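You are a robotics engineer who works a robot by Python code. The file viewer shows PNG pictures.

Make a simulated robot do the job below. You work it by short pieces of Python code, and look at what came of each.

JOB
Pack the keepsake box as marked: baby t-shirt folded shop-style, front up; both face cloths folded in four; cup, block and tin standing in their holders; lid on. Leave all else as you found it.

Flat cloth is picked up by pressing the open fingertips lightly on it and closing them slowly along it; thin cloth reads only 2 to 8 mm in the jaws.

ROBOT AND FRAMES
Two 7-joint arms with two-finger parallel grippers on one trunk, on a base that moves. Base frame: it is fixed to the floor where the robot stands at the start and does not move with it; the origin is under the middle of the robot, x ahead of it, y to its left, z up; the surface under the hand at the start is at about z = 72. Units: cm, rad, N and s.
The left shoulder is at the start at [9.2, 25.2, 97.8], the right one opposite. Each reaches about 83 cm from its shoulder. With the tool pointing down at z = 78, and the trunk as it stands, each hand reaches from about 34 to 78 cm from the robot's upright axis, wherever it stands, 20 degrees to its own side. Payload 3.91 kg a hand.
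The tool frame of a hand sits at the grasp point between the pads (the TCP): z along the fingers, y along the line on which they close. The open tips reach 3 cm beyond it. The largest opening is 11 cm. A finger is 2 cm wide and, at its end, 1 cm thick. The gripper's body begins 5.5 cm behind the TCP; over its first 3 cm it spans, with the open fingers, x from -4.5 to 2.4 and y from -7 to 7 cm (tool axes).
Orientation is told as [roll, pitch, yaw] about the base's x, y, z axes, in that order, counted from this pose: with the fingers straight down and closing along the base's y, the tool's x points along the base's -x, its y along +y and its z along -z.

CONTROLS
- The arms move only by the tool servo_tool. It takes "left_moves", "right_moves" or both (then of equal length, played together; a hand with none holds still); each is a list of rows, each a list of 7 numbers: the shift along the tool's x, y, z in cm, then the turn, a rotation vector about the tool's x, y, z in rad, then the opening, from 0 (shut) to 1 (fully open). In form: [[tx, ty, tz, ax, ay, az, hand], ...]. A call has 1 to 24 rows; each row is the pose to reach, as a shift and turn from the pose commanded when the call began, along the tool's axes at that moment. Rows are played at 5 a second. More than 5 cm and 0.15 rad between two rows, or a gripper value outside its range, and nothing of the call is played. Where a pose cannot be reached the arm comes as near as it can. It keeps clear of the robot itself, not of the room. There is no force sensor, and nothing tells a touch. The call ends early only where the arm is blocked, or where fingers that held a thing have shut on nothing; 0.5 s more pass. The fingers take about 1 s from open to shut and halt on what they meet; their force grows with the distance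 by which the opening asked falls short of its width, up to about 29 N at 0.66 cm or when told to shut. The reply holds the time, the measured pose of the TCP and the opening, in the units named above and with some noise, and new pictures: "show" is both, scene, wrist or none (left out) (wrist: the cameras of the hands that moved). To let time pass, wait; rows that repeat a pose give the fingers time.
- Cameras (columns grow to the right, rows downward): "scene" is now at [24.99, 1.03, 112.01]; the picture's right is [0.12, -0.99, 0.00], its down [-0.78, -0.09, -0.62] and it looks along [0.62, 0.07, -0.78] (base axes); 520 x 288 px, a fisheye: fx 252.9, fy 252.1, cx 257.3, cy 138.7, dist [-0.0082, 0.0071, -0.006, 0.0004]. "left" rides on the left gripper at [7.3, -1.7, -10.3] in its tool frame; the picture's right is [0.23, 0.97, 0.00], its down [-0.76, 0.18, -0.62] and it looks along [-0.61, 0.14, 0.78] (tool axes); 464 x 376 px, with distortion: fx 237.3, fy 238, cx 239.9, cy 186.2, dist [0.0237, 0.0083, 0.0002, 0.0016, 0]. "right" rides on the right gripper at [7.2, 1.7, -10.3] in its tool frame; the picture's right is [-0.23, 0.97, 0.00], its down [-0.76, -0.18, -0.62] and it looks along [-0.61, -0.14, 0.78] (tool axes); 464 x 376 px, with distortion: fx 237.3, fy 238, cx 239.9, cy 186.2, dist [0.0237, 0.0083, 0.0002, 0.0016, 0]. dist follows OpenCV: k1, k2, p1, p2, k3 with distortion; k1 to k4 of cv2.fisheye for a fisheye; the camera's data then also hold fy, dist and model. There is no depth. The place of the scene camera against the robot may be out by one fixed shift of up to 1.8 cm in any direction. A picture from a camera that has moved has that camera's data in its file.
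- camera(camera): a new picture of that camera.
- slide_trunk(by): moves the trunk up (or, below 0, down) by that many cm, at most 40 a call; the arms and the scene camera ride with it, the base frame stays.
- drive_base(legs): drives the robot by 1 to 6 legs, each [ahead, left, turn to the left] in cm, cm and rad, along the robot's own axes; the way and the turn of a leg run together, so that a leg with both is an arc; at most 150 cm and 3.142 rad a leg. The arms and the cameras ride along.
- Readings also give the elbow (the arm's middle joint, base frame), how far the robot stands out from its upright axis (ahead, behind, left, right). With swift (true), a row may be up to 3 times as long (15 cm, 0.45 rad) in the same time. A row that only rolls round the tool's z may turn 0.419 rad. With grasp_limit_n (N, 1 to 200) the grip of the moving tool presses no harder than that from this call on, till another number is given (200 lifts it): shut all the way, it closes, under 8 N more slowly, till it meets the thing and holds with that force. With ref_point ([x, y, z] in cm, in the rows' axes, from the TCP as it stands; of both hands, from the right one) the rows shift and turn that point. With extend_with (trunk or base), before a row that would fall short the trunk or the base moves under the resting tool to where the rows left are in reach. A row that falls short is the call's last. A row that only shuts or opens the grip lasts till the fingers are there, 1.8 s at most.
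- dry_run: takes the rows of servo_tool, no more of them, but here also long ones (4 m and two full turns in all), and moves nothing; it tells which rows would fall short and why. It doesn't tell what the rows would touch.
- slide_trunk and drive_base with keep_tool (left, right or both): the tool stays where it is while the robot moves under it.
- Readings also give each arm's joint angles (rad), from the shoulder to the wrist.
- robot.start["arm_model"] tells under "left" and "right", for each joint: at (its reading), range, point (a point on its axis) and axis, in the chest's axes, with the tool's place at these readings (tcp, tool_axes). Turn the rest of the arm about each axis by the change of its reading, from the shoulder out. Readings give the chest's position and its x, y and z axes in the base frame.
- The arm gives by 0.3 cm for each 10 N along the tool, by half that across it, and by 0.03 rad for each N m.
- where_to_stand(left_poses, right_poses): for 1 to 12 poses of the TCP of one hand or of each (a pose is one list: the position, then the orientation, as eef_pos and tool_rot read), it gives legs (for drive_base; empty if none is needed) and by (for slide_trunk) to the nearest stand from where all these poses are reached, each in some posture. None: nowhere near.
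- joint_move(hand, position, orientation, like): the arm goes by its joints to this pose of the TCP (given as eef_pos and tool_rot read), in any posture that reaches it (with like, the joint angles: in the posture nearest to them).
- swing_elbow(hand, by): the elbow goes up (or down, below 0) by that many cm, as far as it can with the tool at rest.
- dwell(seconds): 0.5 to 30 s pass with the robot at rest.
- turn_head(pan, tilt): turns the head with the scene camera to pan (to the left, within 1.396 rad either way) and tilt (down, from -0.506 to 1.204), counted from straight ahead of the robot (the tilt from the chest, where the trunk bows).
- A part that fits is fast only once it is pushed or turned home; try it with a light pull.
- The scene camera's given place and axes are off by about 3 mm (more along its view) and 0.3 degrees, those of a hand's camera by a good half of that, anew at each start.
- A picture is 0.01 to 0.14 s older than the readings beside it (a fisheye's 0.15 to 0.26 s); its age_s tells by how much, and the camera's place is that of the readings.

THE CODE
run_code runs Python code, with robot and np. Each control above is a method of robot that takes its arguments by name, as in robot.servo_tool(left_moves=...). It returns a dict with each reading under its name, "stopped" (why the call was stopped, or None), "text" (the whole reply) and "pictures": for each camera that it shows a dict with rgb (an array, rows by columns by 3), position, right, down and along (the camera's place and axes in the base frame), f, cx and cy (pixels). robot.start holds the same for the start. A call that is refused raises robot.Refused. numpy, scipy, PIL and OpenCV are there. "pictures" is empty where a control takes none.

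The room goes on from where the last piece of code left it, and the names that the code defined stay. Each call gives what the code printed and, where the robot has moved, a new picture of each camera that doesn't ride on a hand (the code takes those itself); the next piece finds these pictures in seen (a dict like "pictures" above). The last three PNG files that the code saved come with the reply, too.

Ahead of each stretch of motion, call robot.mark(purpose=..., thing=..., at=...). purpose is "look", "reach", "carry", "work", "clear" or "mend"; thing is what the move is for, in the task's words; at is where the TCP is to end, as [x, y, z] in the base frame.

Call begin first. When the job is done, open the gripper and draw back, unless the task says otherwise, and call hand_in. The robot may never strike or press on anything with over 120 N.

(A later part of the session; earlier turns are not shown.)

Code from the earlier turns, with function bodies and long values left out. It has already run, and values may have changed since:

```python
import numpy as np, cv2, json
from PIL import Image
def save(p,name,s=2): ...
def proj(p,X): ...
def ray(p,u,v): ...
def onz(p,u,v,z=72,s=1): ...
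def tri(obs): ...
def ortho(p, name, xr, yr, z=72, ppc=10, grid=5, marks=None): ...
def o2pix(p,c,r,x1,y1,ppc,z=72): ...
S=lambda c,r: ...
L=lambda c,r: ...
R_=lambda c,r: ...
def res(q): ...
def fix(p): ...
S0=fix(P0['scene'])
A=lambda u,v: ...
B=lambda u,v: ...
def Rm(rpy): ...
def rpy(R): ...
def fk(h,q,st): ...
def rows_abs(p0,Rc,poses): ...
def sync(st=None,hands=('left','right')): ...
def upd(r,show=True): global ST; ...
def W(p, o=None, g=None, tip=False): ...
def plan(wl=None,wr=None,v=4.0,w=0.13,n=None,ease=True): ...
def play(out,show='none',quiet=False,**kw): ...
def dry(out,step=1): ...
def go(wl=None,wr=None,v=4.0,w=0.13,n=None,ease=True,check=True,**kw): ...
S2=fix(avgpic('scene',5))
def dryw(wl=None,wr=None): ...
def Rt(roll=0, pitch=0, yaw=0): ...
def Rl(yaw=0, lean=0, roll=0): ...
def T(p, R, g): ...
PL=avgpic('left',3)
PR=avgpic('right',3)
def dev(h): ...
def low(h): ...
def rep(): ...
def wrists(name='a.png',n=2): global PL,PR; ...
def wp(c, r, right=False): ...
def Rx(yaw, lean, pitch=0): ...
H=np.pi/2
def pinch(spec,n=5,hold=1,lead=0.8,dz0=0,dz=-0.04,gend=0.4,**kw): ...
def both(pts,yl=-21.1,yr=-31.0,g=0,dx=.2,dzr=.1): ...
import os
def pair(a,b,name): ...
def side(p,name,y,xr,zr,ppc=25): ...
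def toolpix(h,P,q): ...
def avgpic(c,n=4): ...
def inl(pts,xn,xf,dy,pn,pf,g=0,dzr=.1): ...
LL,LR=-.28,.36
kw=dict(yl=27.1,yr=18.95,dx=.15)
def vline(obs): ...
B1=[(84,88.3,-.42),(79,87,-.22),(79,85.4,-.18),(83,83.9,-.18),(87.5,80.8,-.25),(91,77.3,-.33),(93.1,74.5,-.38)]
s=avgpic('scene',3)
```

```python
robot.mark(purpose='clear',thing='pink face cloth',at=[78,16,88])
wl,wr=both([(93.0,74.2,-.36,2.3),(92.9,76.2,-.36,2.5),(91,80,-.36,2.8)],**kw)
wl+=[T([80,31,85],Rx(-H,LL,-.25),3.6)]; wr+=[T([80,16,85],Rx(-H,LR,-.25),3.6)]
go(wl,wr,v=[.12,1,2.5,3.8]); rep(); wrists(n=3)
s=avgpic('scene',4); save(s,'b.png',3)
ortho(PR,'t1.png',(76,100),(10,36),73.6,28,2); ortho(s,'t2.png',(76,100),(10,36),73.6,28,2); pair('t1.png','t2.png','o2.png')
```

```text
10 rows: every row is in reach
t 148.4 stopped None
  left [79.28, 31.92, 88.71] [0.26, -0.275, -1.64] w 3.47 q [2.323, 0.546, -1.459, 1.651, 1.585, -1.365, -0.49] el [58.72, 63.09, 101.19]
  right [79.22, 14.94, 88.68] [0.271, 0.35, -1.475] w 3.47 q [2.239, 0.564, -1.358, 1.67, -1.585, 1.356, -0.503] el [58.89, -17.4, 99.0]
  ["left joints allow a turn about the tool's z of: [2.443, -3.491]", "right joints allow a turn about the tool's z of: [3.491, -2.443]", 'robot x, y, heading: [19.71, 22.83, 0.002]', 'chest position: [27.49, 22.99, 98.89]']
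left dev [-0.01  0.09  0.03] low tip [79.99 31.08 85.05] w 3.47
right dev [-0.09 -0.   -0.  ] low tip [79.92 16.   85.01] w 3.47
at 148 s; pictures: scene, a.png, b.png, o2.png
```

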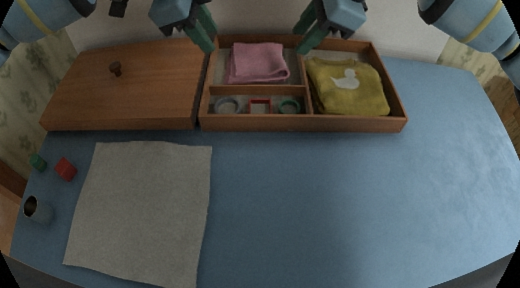

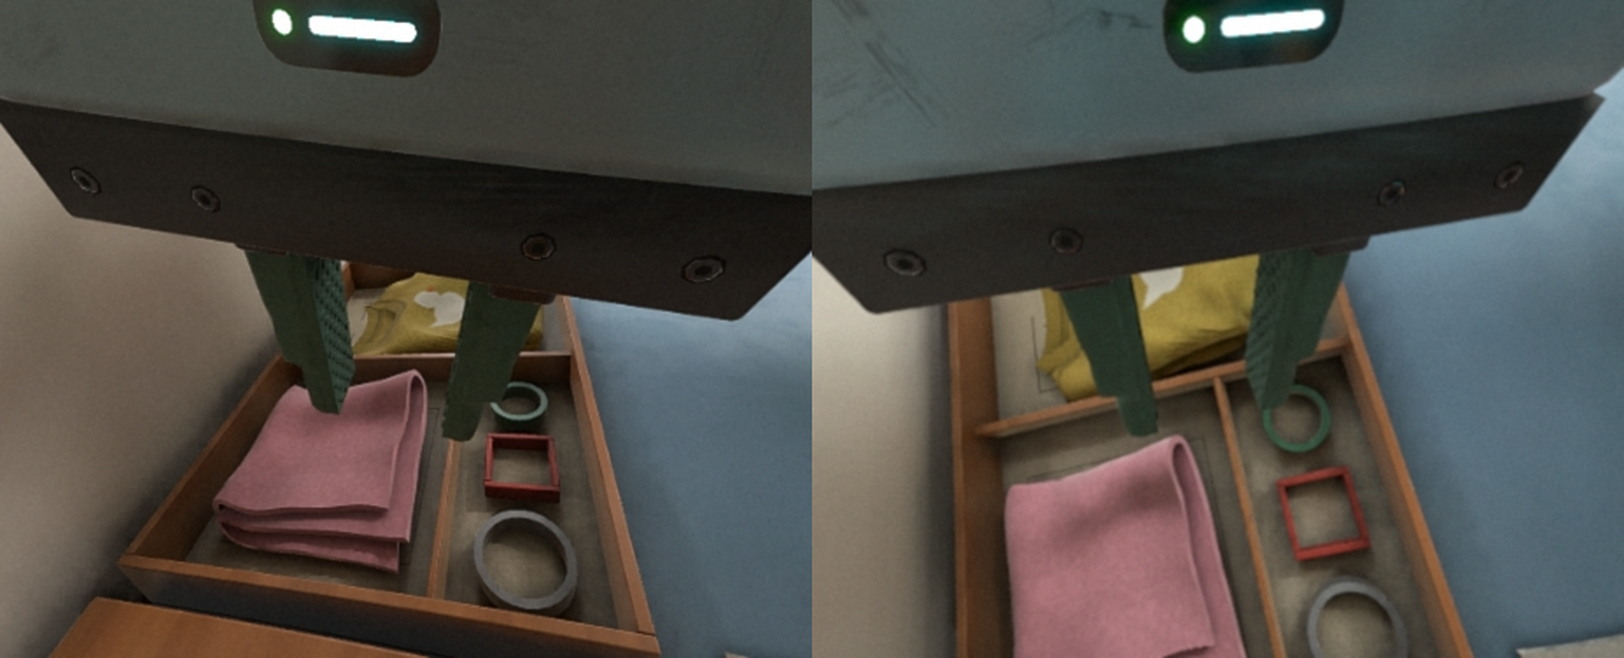

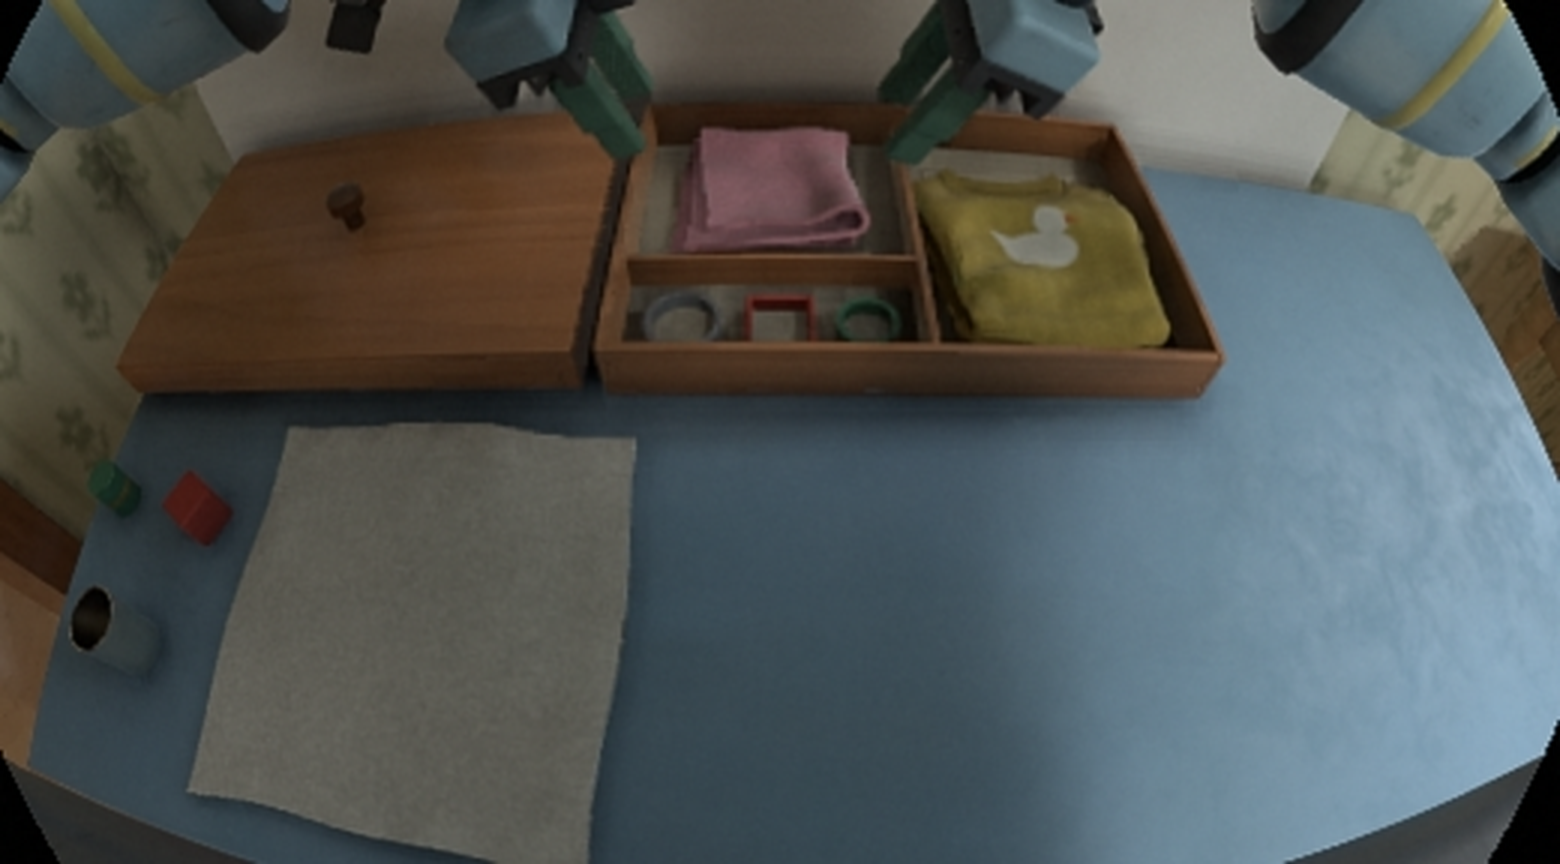

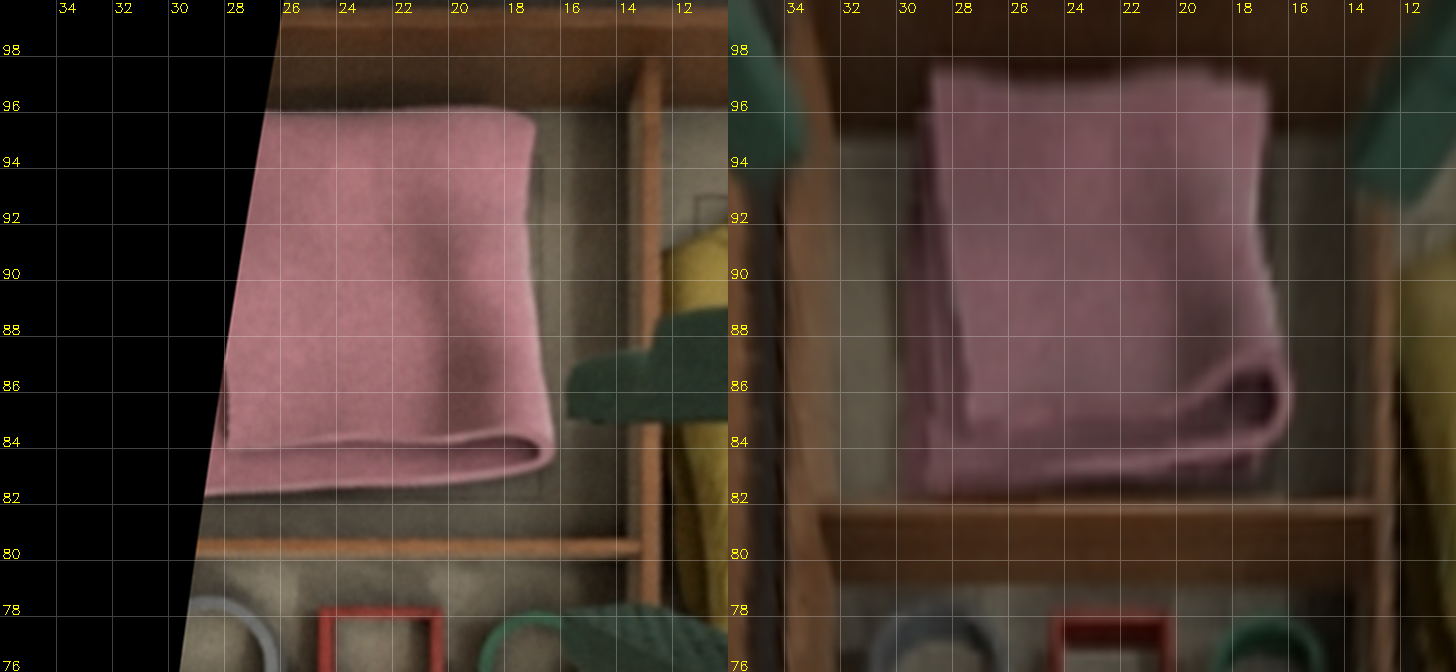

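```python
PLh,PRh,Sh=PL,PR,s
print('pink loop top',tri([(s,852,205,3),(PL,*wp(413,371),1),(PR,*wp(1176,436,True),1)]))
print('red corners',[tri([(PL,*wp(*a),1),(PR,*wp(*b,True),1)]) for a,b in [((487,435),(1278,479)),((555,437),(1349,467)),((559,490),(1370,547)),((484,487),(1296,560))]])
for z in [73.7]:
    ortho(PL,'t1.png',(69,82),(11,35),z,60,1); ortho(PR,'t2.png',(69,82),(11,35),z,60,1)
    Image.fromarray(np.vstack([np.array(Image.open('t1.png')),np.array(Image.open('t2.png'))])).save('o1.png'); os.remove('t1.png'); os.remove('t2.png')
```

```text
pink loop top (array([83.47, 17.07, 76.4 ]), [0.55, 0.33, 0.62])
red corners [(array([78.03, 20.23, 72.63]), [0.13, 0.13]), (array([73.55, 20.4 , 72.89]), [0.21, 0.21]), (array([73.77, 24.78, 73.14]), [0.23, 0.23]), (array([78.12, 24.76, 72.86]), [0.19, 0.19])]
at 148 s; pictures: o1.png
```

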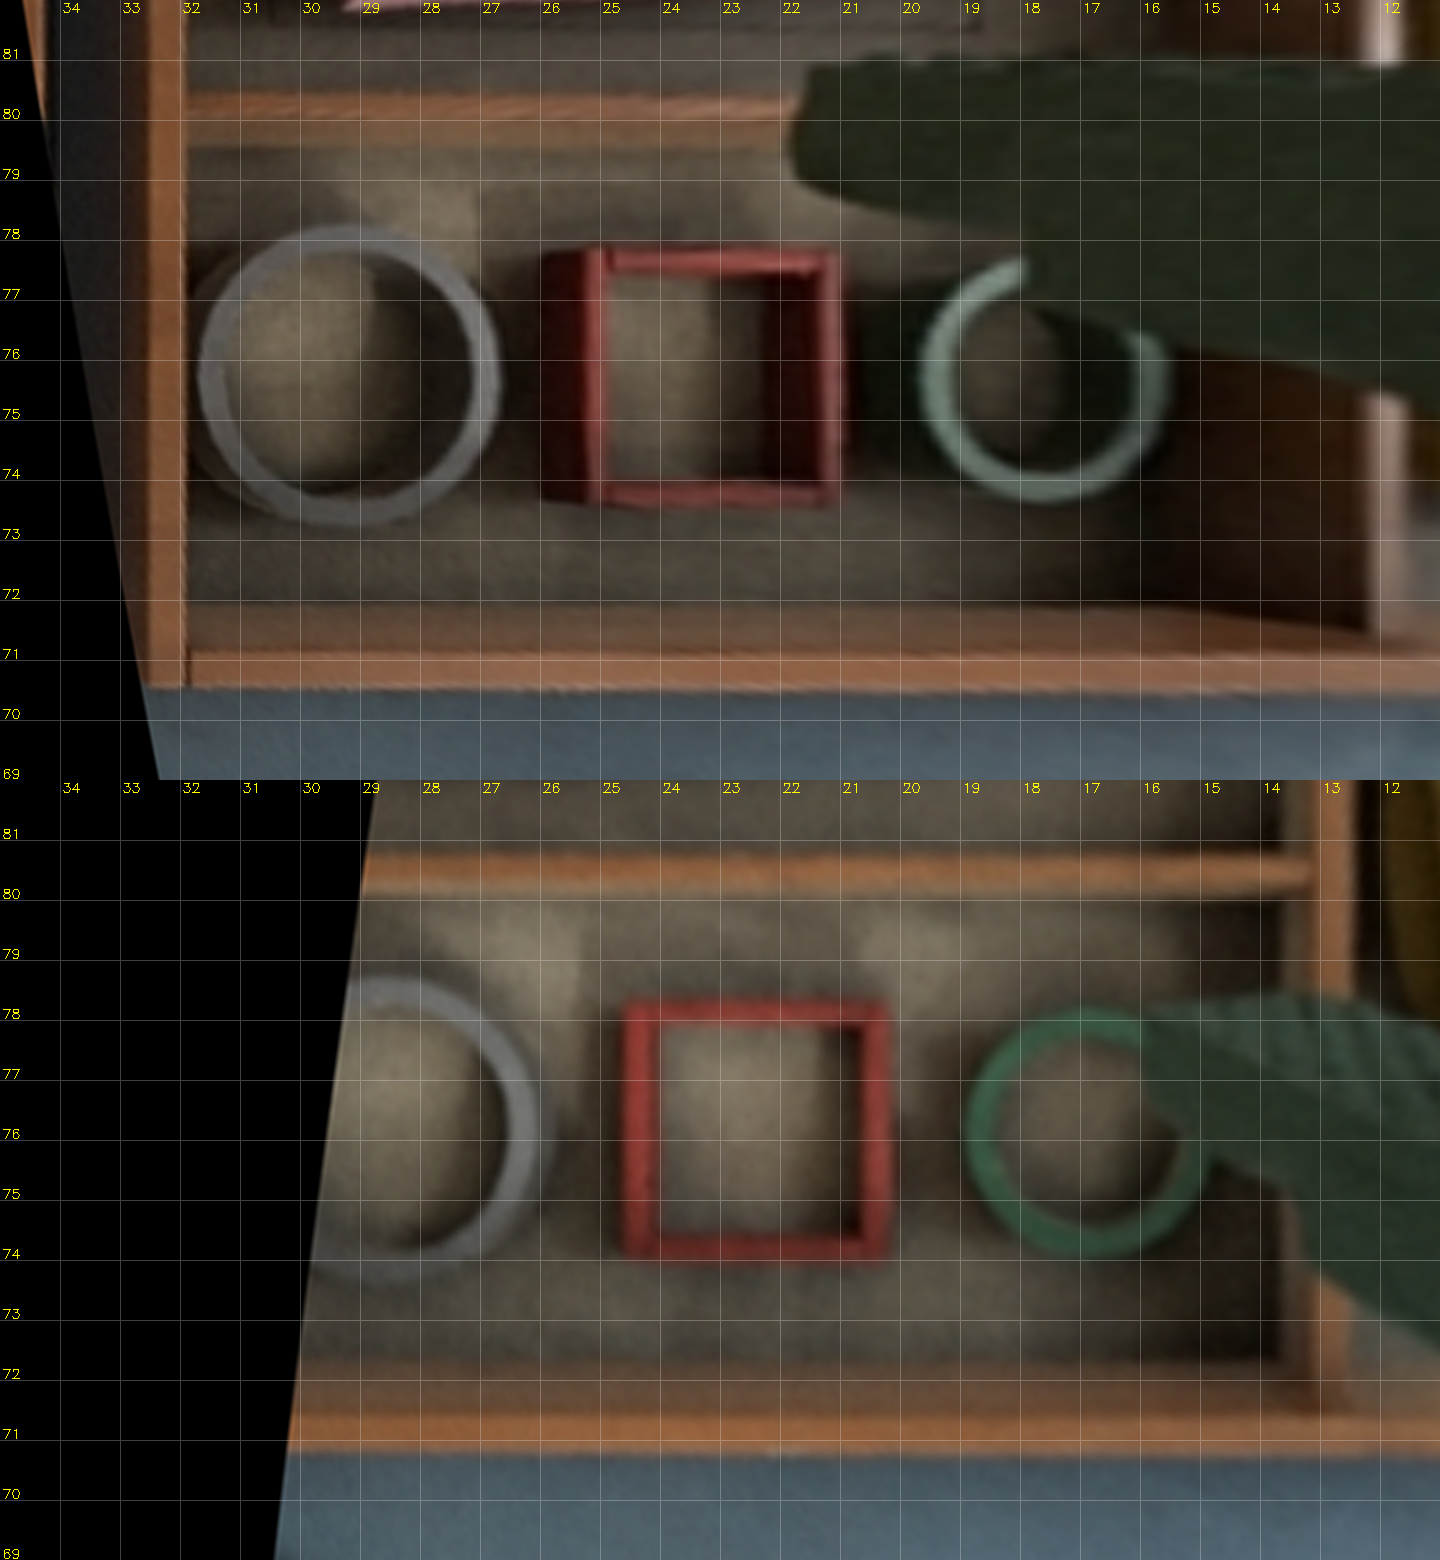

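```python
robot.mark(purpose='work',thing='pink face cloth, pat flat',at=[86,17.4,76.8])
Rp=Rx(-H,.12,-.03)
go(wr=[T([85.8,17.7,79],Rp,3.0),T([86,17.8,76],Rp,3.0),T([86,17.8,73.65],Rp,3.0)],v=[3,2.5,1.1],w=.12,quiet=True); rep()
robot.mark(purpose='clear',thing='pink face cloth',at=[72,14,88])
go(wl=[T([78,33,85],Rx(-H*.9,-.2,-.2),3.6),T([74,35,85],Rx(-H*.7,-.15,-.1),4)],wr=[T([85,17.6,79],Rp,3.2),T([72,14,85],Rx(-H*.7,.1,-.05),4)],v=[2.5,4],w=.14,quiet=True)
s=avgpic('scene',4); Image.fromarray(s['rgb']).crop((180,20,340,120)).resize((1280,800),Image.LANCZOS).save('c.png'); wrists()
```

```text
8 rows: every row is in reach
left dev [-0.08  0.09 -0.04] low tip [79.92 31.08 84.98] w 3.47
right dev [-0.07  0.08  0.18] low tip [85.92 17.89 73.83] w 2.89
7 rows: every row is in reach
at 152 s; pictures: scene, c.png, a.png
```

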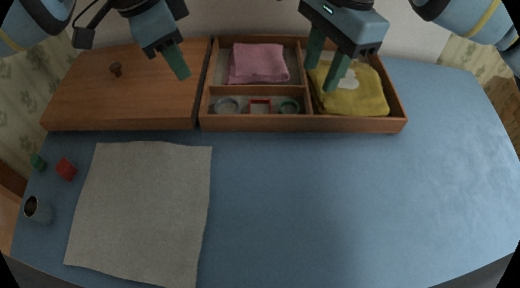

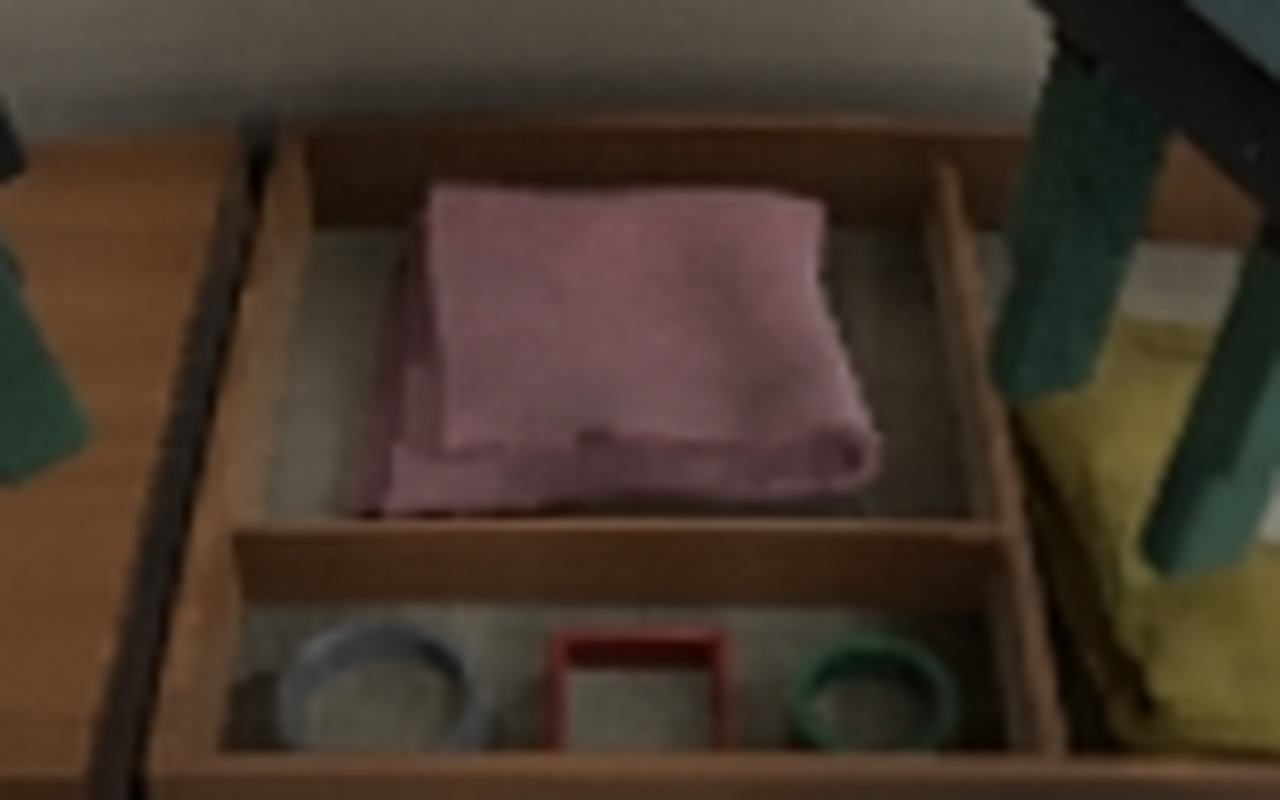

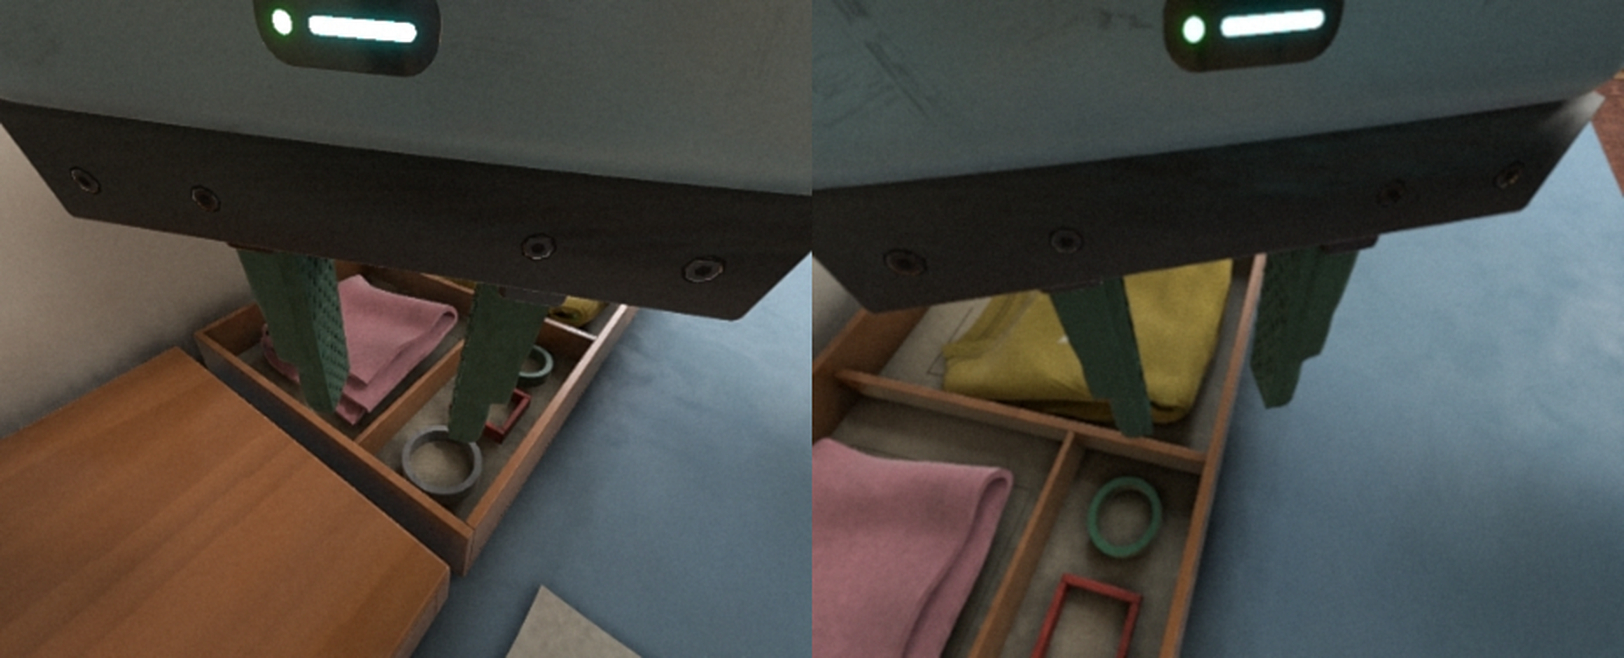

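```python
robot.mark(purpose='reach',thing='grey face cloth',at=[45,44,80])
r=upd(robot.drive_base(legs=[[-14.6,11.2,0]])); sync()
RN=Rt(0,-0.15); RF=Rt(0,-0.15)
wr=[T([50,32,82],Rl(-.55,-.05),4),T([45.1,44.1,77],RN,4)]
wl=[T([65,48,82],Rl(-.55,-.15),4),T([68,43.4,77],RF,4)]
fr=[T([45.1,44,72],RN,4),T([45.3,32,80],Rt(-.1,-.1),0),T([45.3,22,86],Rt(-.2,-.08),0),T([45.3,26,81],Rt(-.4,-.08),0),T([45.3,35,73],Rt(-.55,-.08),0),T([45.3,37,75],Rt(-.4,-.08),0)]
fl=[T([68,43.4,72],RF,4),T([68,32,80],Rt(-.1,-.12),0),T([68,22,86],Rt(-.2,-.12),0),T([68,26,81],Rt(-.4,-.12),0),T([68,35,73],Rt(-.55,-.12),0),T([68,37,75],Rt(-.4,-.12),0)]
dryw(wl+fl,wr+fr)
s=avgpic('scene',4); save(s,'b.png',3); ortho(s,'o1.png',(40,73),(25,80),72.15,24,2); S5=s
```

```text
t 154.3 stopped None
  left [58.66, 46.56, 88.39] [0.091, -0.197, -1.114] w 3.82 q [2.36, 0.63, -1.478, 1.84, 1.621, -1.524, 0.112] el [42.29, 76.57, 102.2]
  right [57.15, 24.88, 88.25] [0.045, 0.08, -1.089] w 3.86 q [2.307, 0.508, -1.412, 1.737, -1.429, 1.67, -0.794] el [44.91, -4.5, 101.09]
  ['robot x, y, heading: [5.15, 34.2, 0.009]', 'chest position: [12.64, 34.06, 99.02]']
left hand would fall short: row 5 (row 5: the arm would meet the robot's body; short by 0.5 cm and 0.0 rad; another posture of the arm reaches the last pose; with extend_with the robot looks for a place from which the rows are in reach)
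at 154 s; pictures: scene, b.png, o1.png
```

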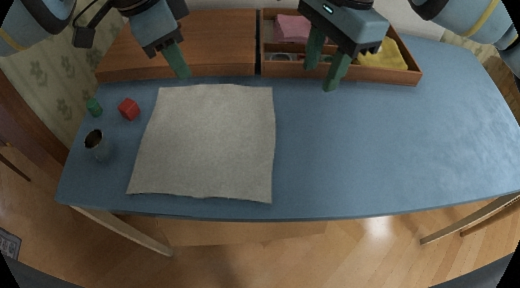

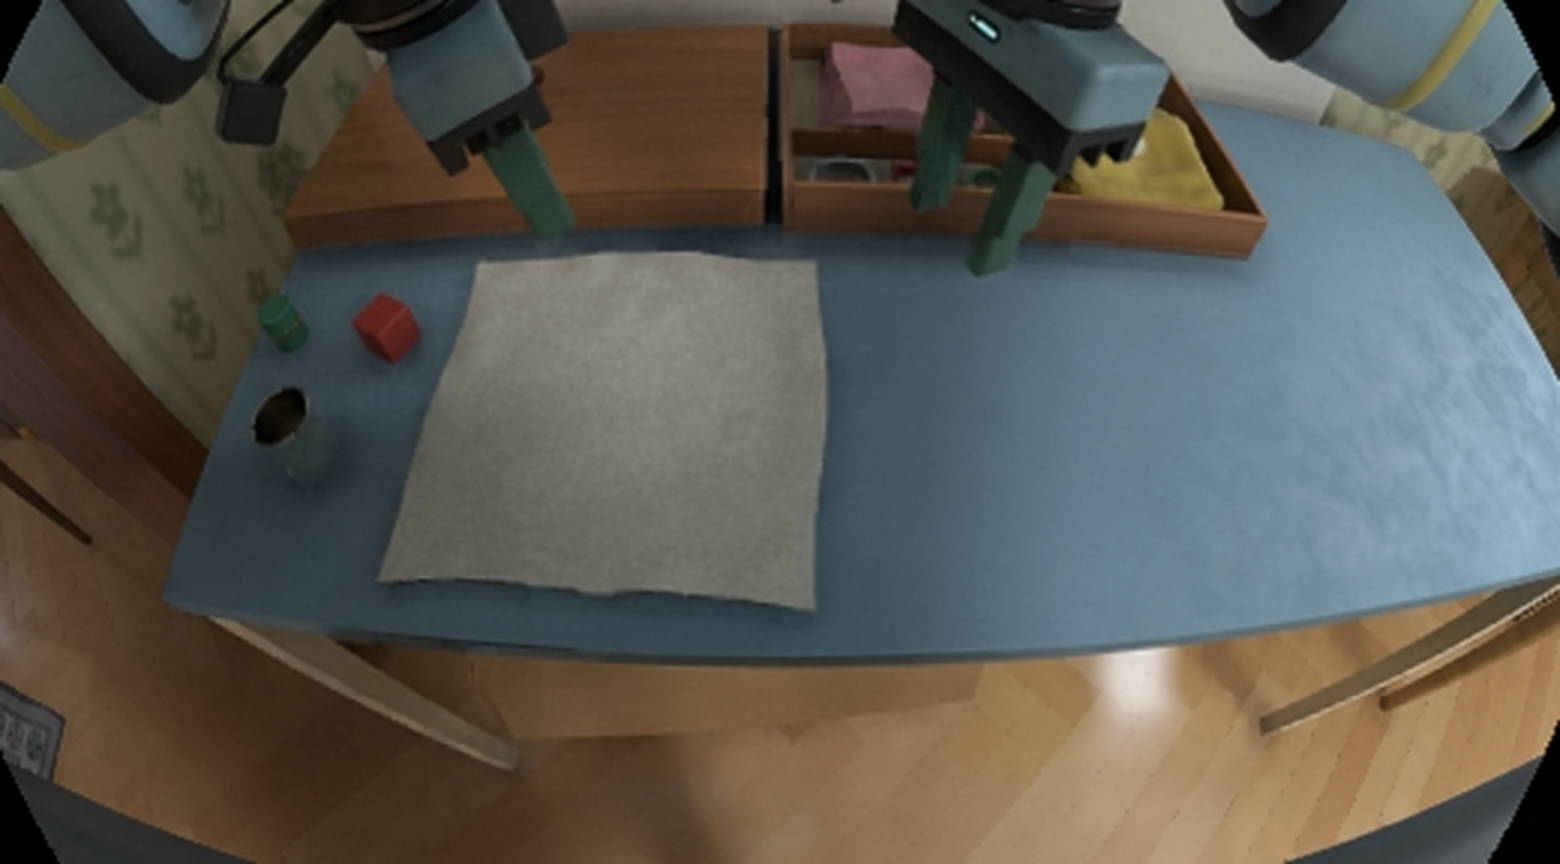

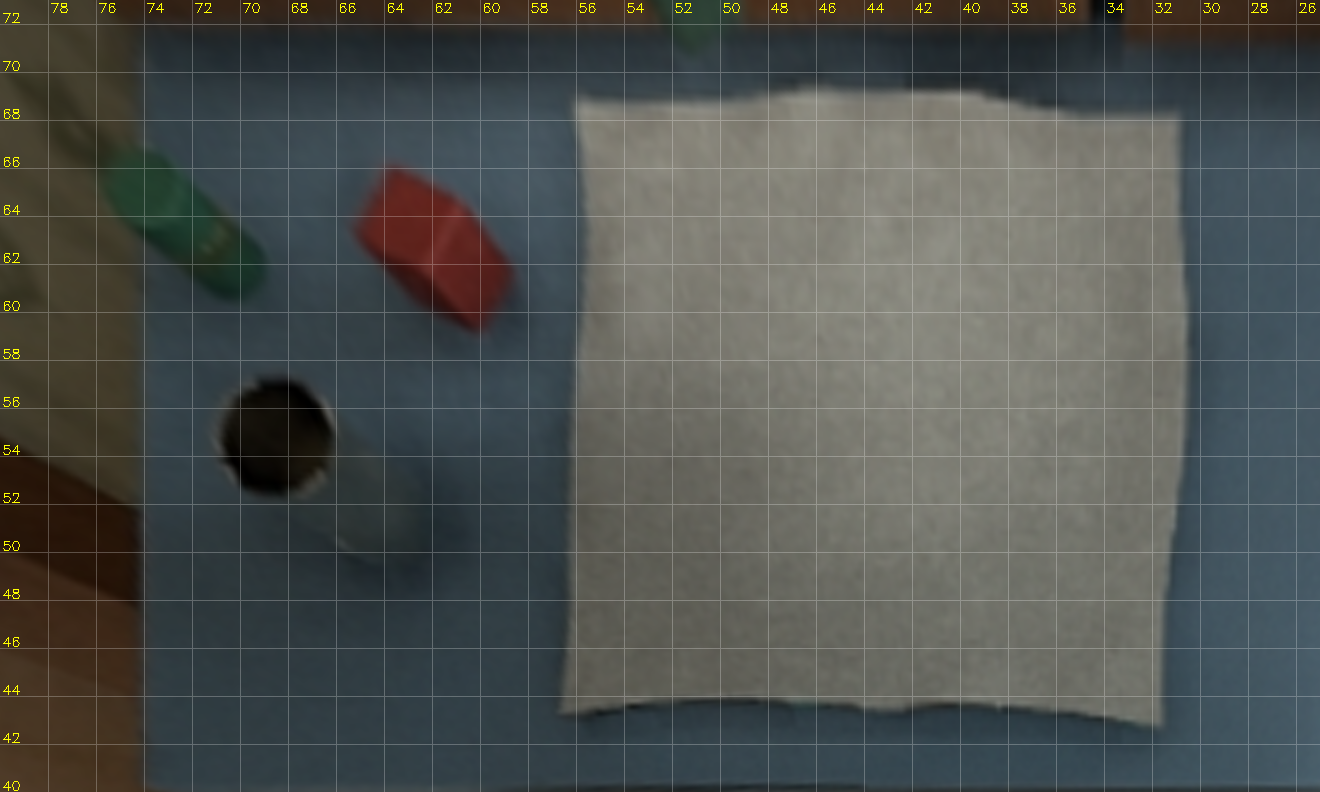

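```python
go(wl,wr,v=4.3,w=.14); rep(); wrists(n=3)
ortho(PR,'o1.png',(40,52),(28,59),72.25,40,1); ortho(PL,'o2.png',(60,73),(28,59),72.1,40,1);
```

```text
9 rows: every row is in reach
t 156.6 stopped None
  left [67.54, 43.45, 80.09] [-0.002, -0.147, 0.002] w 3.82 q [2.244, 0.354, -1.585, 1.386, 1.475, -1.496, 1.033] el [46.29, 68.2, 98.8]
  right [44.64, 44.15, 80.08] [-0.005, -0.152, -0.002] w 3.86 q [2.244, -0.056, -1.566, 1.791, -1.686, 1.616, -1.292] el [47.41, 13.9, 98.79]
  ["left joints allow a turn about the tool's z of: [4.014, -1.92]", "right joints allow a turn about the tool's z of: [4.363, -1.571]", 'robot x, y, heading: [5.12, 34.22, 0.007]', 'chest position: [12.64, 34.07, 99.04]']
left dev [-0.01  0.05 -0.03] low tip [67.98 43.44 76.97] w 3.82
right dev [-0.01  0.05 -0.04] low tip [45.09 44.13 76.95] w 3.86
at 157 s; pictures: scene, a.png, o1.png, o2.png
```

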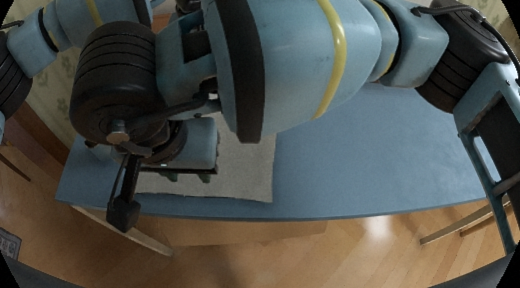

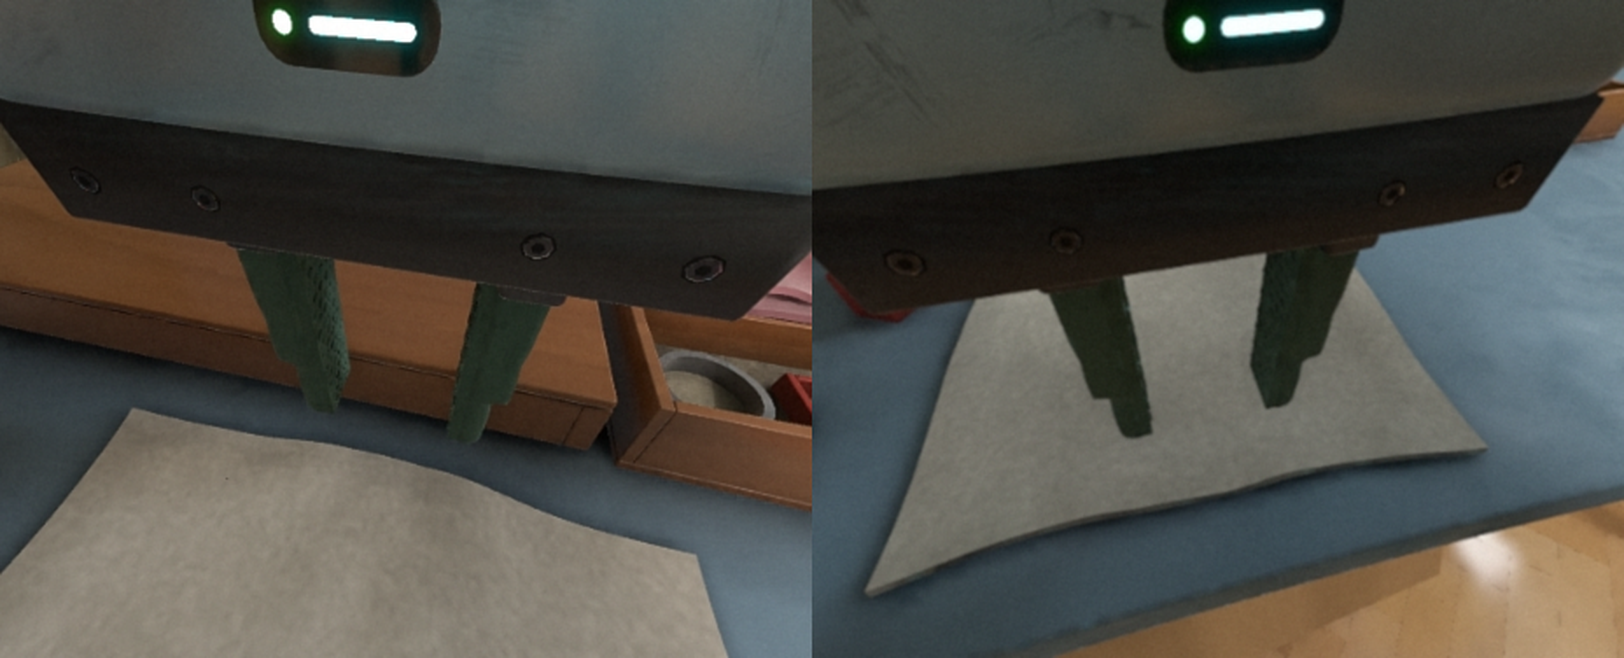

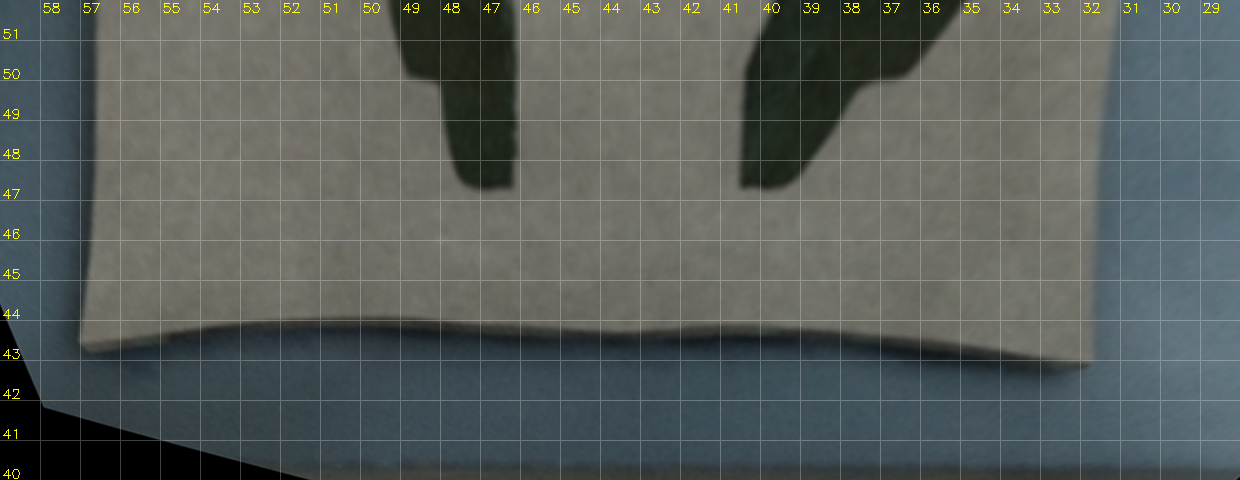

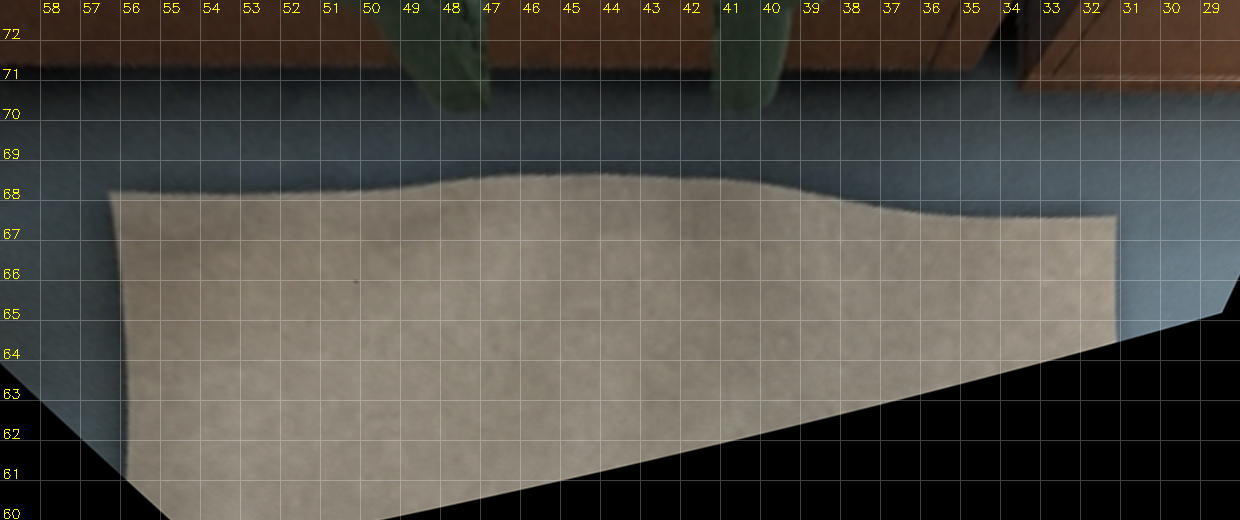

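```python
go([T([68.05,43.58,73.3],RF,3.82),T([68.05,43.58,71.87],RF,3.82)],[T([45.4,44.22,73.4],RN,3.86),T([45.4,44.22,72.05],RN,3.86)],v=[2.5,0.8],quiet=True)
rep()
d={h:dev(h)[2] for h in ('left','right')}
if min(d.values())>0.03:
    robot.mark(purpose='work',thing='grey face cloth, pinch the middle line',at=[45,44.2,75.2])
    pinch({'left':0,'right':0},n=9,dz0={h:float(np.clip(d[h]-0.19,-.15,.1)) for h in d},dz=0); rep()
wrists()
```

```text
5 rows: every row is in reach
left dev [-0.    0.02  0.17] low tip [68.04 43.59 72.04] w 3.82
right dev [-0.03  0.02  0.18] low tip [45.38 44.23 72.23] w 3.86
left dev [-0.04 -0.03  0.19] low tip [68.01 43.56 72.04] w 0.39
right dev [-0.04  0.03  0.19] low tip [45.35 44.26 72.23] w 0.43
at 162 s; pictures: scene, a.png
```

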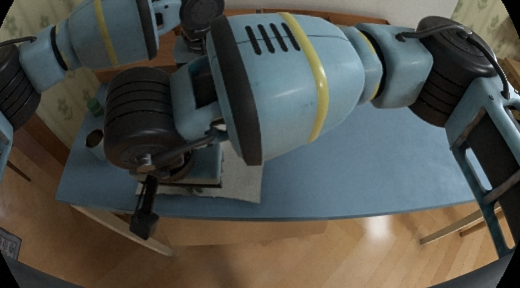

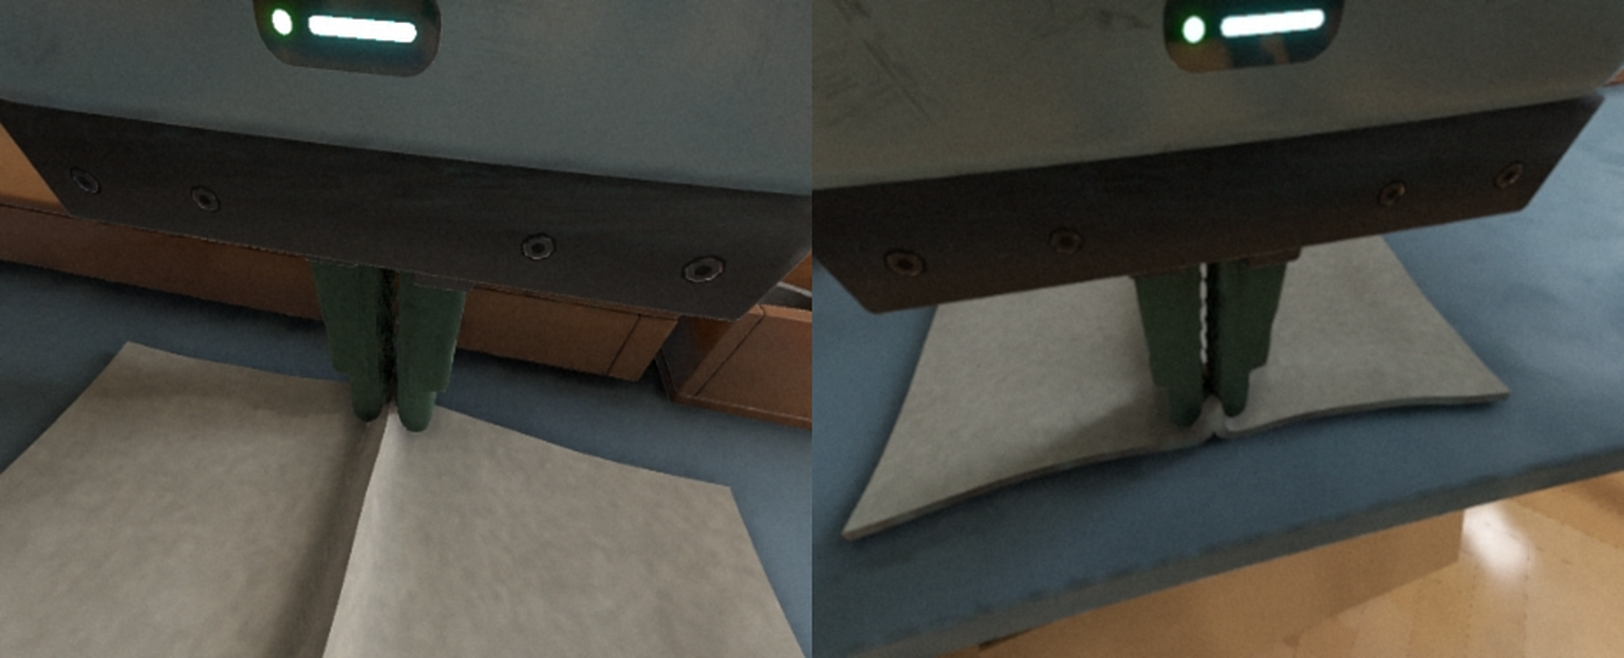

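```python
print([onz(PL,*wp(*q),72.1).round(2) for q in [(128,342),(731,487)]],[onz(PR,*wp(*q,True),72.3).round(2) for q in [(843,533),(1507,394)]])
def inr(pts,xn,xf,dy,pn,pf,g=0,dzr=.1):
    wr=[T([xn,y+dy,z+dzr],Rt(ro,pn),(g if not a else a[0])) for y,z,ro,*a in pts]
    wl=[T([xf,y-dy,z-dzr],Rt(ro,pf),(g if not a else a[0])) for y,z,ro,*a in pts]
    return wl,wr
robot.mark(purpose='work',thing='grey face cloth, fold in half',at=[45.4,36.6,76])
w1=inr([(43.7,74.5,0)],45.4,68.05,.3,-.14,-.14); w2=inr([(35,81,-.08),(25,85.8,-.2),(23,85.5,-.25)],45.5,68.2,0,-.1,-.12)
w3=inr([(23.6,82.8,-.32),(27,80.6,-.42),(31.5,76.8,-.52),(35.2,73.0,-.55)],45.5,68.2,0,-.1,-.12)
go(w1[0]+w2[0],w1[1]+w2[1],v=[1.3,2.5,2.5,1.2],quiet=True); wrists('c.png',1)
go(*w3,v=1.8,w=.08); rep(); wrists()
```

```text
[array([68.26, 54.54, 72.1 ]), array([67.56, 32.7 , 72.1 ])] [array([43.31, 55.22, 72.3 ]), array([42.81, 33.77, 72.3 ])]
14 rows: every row is in reach
12 rows: every row is in reach
t 169.9 stopped None
  left [67.92, 36.78, 75.79] [-0.551, -0.098, 0.063] w 0.39 q [1.988, 0.398, -1.386, 1.367, 1.587, -1.11, 0.922] el [45.2, 69.7, 91.1]
  right [45.25, 36.75, 76.05] [-0.554, -0.084, 0.051] w 0.39 q [2.412, -0.183, -1.906, 1.648, -1.388, 1.751, -1.401] el [46.23, 17.91, 103.01]
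  ["left joints allow a turn about the tool's z of: [3.84, -2.094]", "right joints allow a turn about the tool's z of: [0.0, -1.571]", 'robot x, y, heading: [5.12, 34.22, 0.007]', 'chest position: [12.66, 34.07, 98.93]']
left dev [ 0.08  0.02 -0.12] low tip [68.27 35.23 72.68] w 0.39
right dev [ 0.05 -0.01 -0.05] low tip [45.54 35.18 72.95] w 0.39
at 170 s; pictures: scene, c.png, a.png
```

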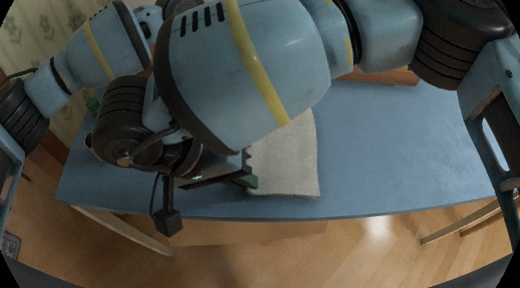

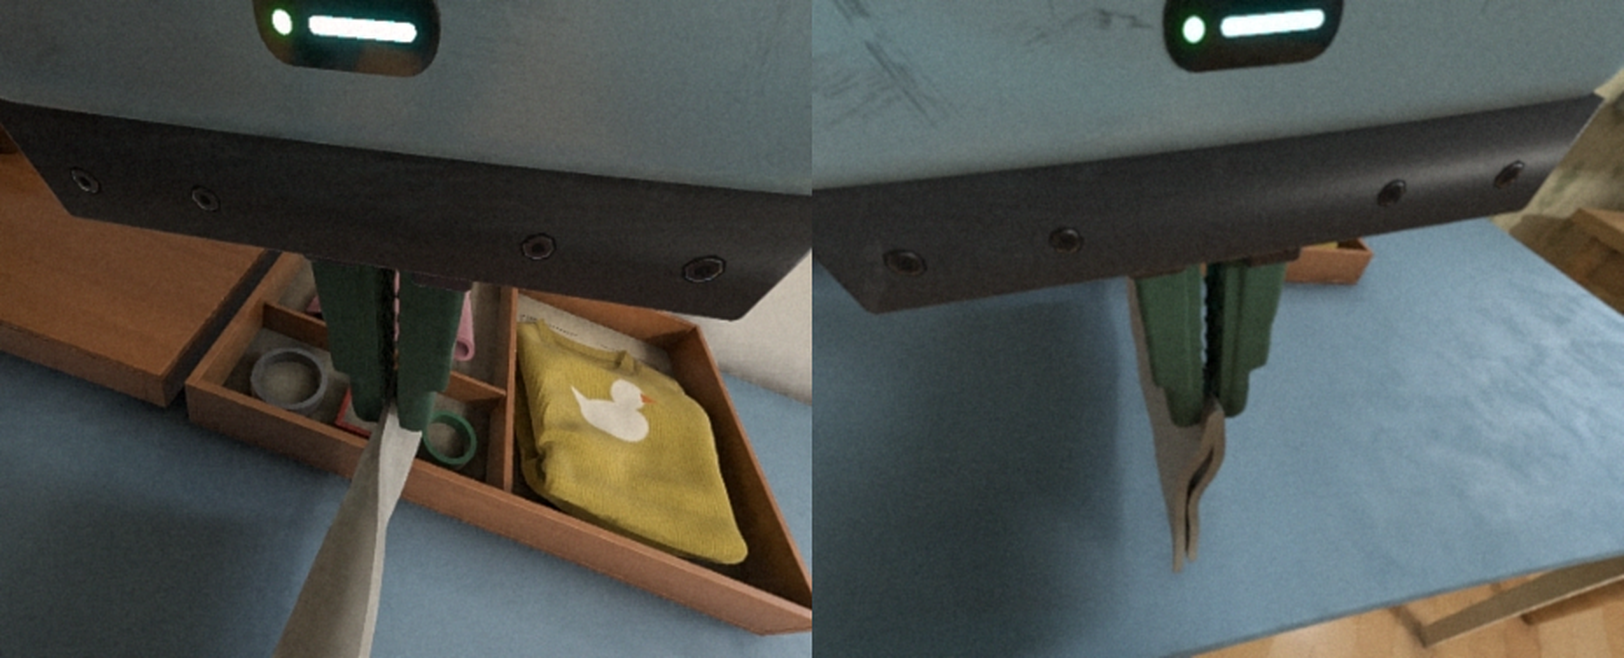

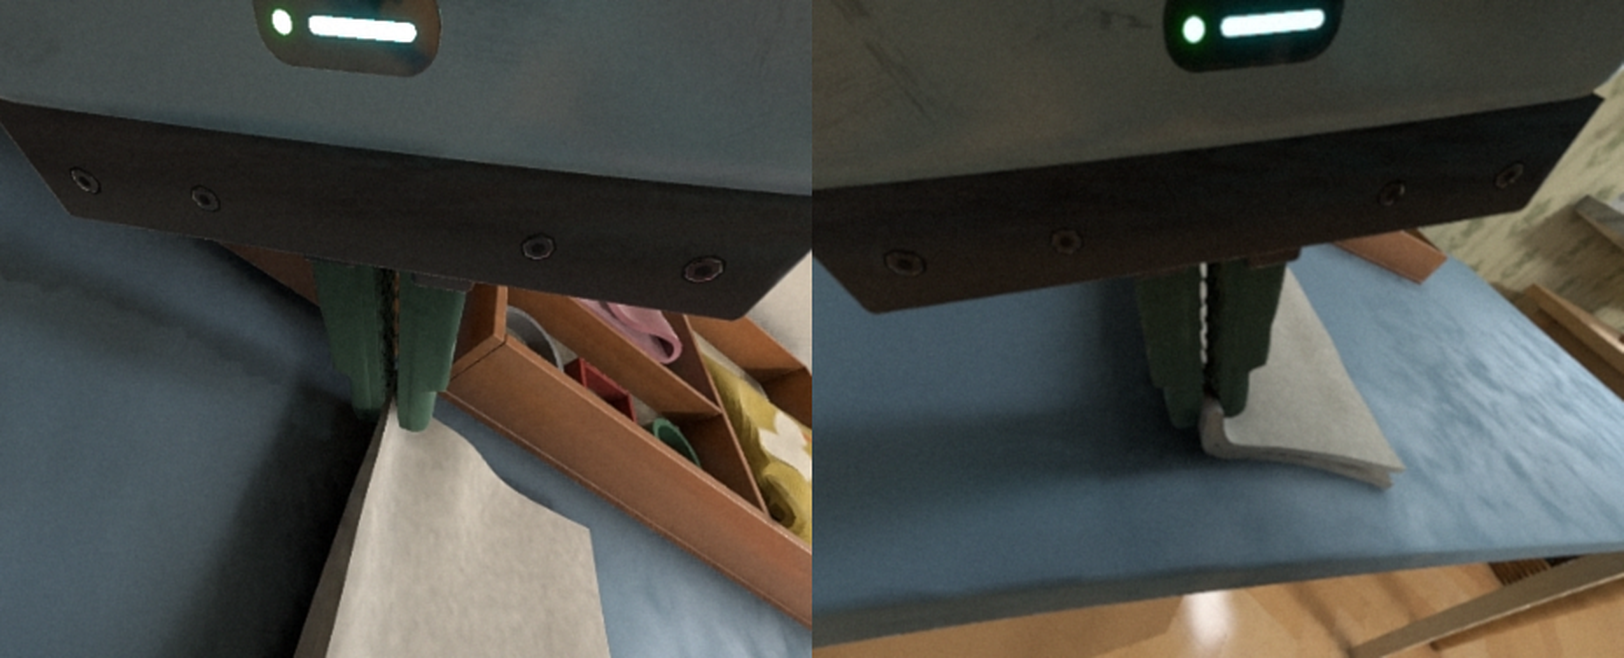

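```python
wl,wr=inr([(35.3,72.75,-.48,1.6),(37.6,72.75,-.33,1.6),(37.7,77,-.18,2.2)],45.5,68.2,0,-.1,-.12)
wr+=[T([52,27,81],Rl(-H/2,.15),3),T([67.4,26.3,78.5],Rx(-H,LR,.08),3.2)]
wl+=[T([67,39,81],Rl(-H/2,-.2),3),T([67,34.8,78.5],Rx(-H,LL,.08),3.2)]
f=both([(67.2,72,.1),(56,82,-.1),(46,73.3,-.33),(44,73.3,-.1)],yl=34.8,yr=26.3)
dryw(wl+f[0],wr+f[1])
robot.mark(purpose='clear',thing='grey face cloth',at=[45,38,80])
go(wl[:3],wr[:3],v=[.4,1.2,2.5],w=.1,quiet=True)
robot.mark(purpose='reach',thing='grey face cloth, far end',at=[67.5,25.3,81.8])
go(wl[3:],wr[3:],v=4.3,w=.145); rep(); wrists(n=3)
s=avgpic('scene',3); ortho(s,'o1.png',(40,73),(15,47),72.4,28,2);
ortho(PL,'t1.png',(54,73),(21,41),72.3,36,1); ortho(PR,'t2.png',(54,73),(21,41),72.5,36,1); pair('t1.png','t2.png','o2.png')
```

```text
every row is in reach
5 rows: every row is in reach
13 rows: every row is in reach
t 174.6 stopped None
  left [67.23, 35.7, 81.72] [-0.084, -0.283, -1.544] w 3.2 q [2.166, 0.194, -1.407, 1.107, 1.695, -1.511, -0.653] el [47.29, 63.01, 96.7]
  right [67.72, 25.25, 81.77] [-0.087, 0.356, -1.606] w 3.2 q [2.3, 0.421, -1.667, 1.237, -1.169, 1.333, -0.775] el [45.99, -1.79, 100.21]
  ["left joints allow a turn about the tool's z of: [2.269, -3.665]", "right joints allow a turn about the tool's z of: [4.189, -2.269]", 'robot x, y, heading: [5.12, 34.22, 0.007]', 'chest position: [12.64, 34.07, 99.03]']
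left dev [-0.    0.07 -0.11] low tip [67.   34.86 78.38] w 3.2
right dev [ 0.1   0.01 -0.06] low tip [67.5  26.3  78.43] w 3.2
at 175 s; pictures: scene, a.png, o1.png, o2.png
```

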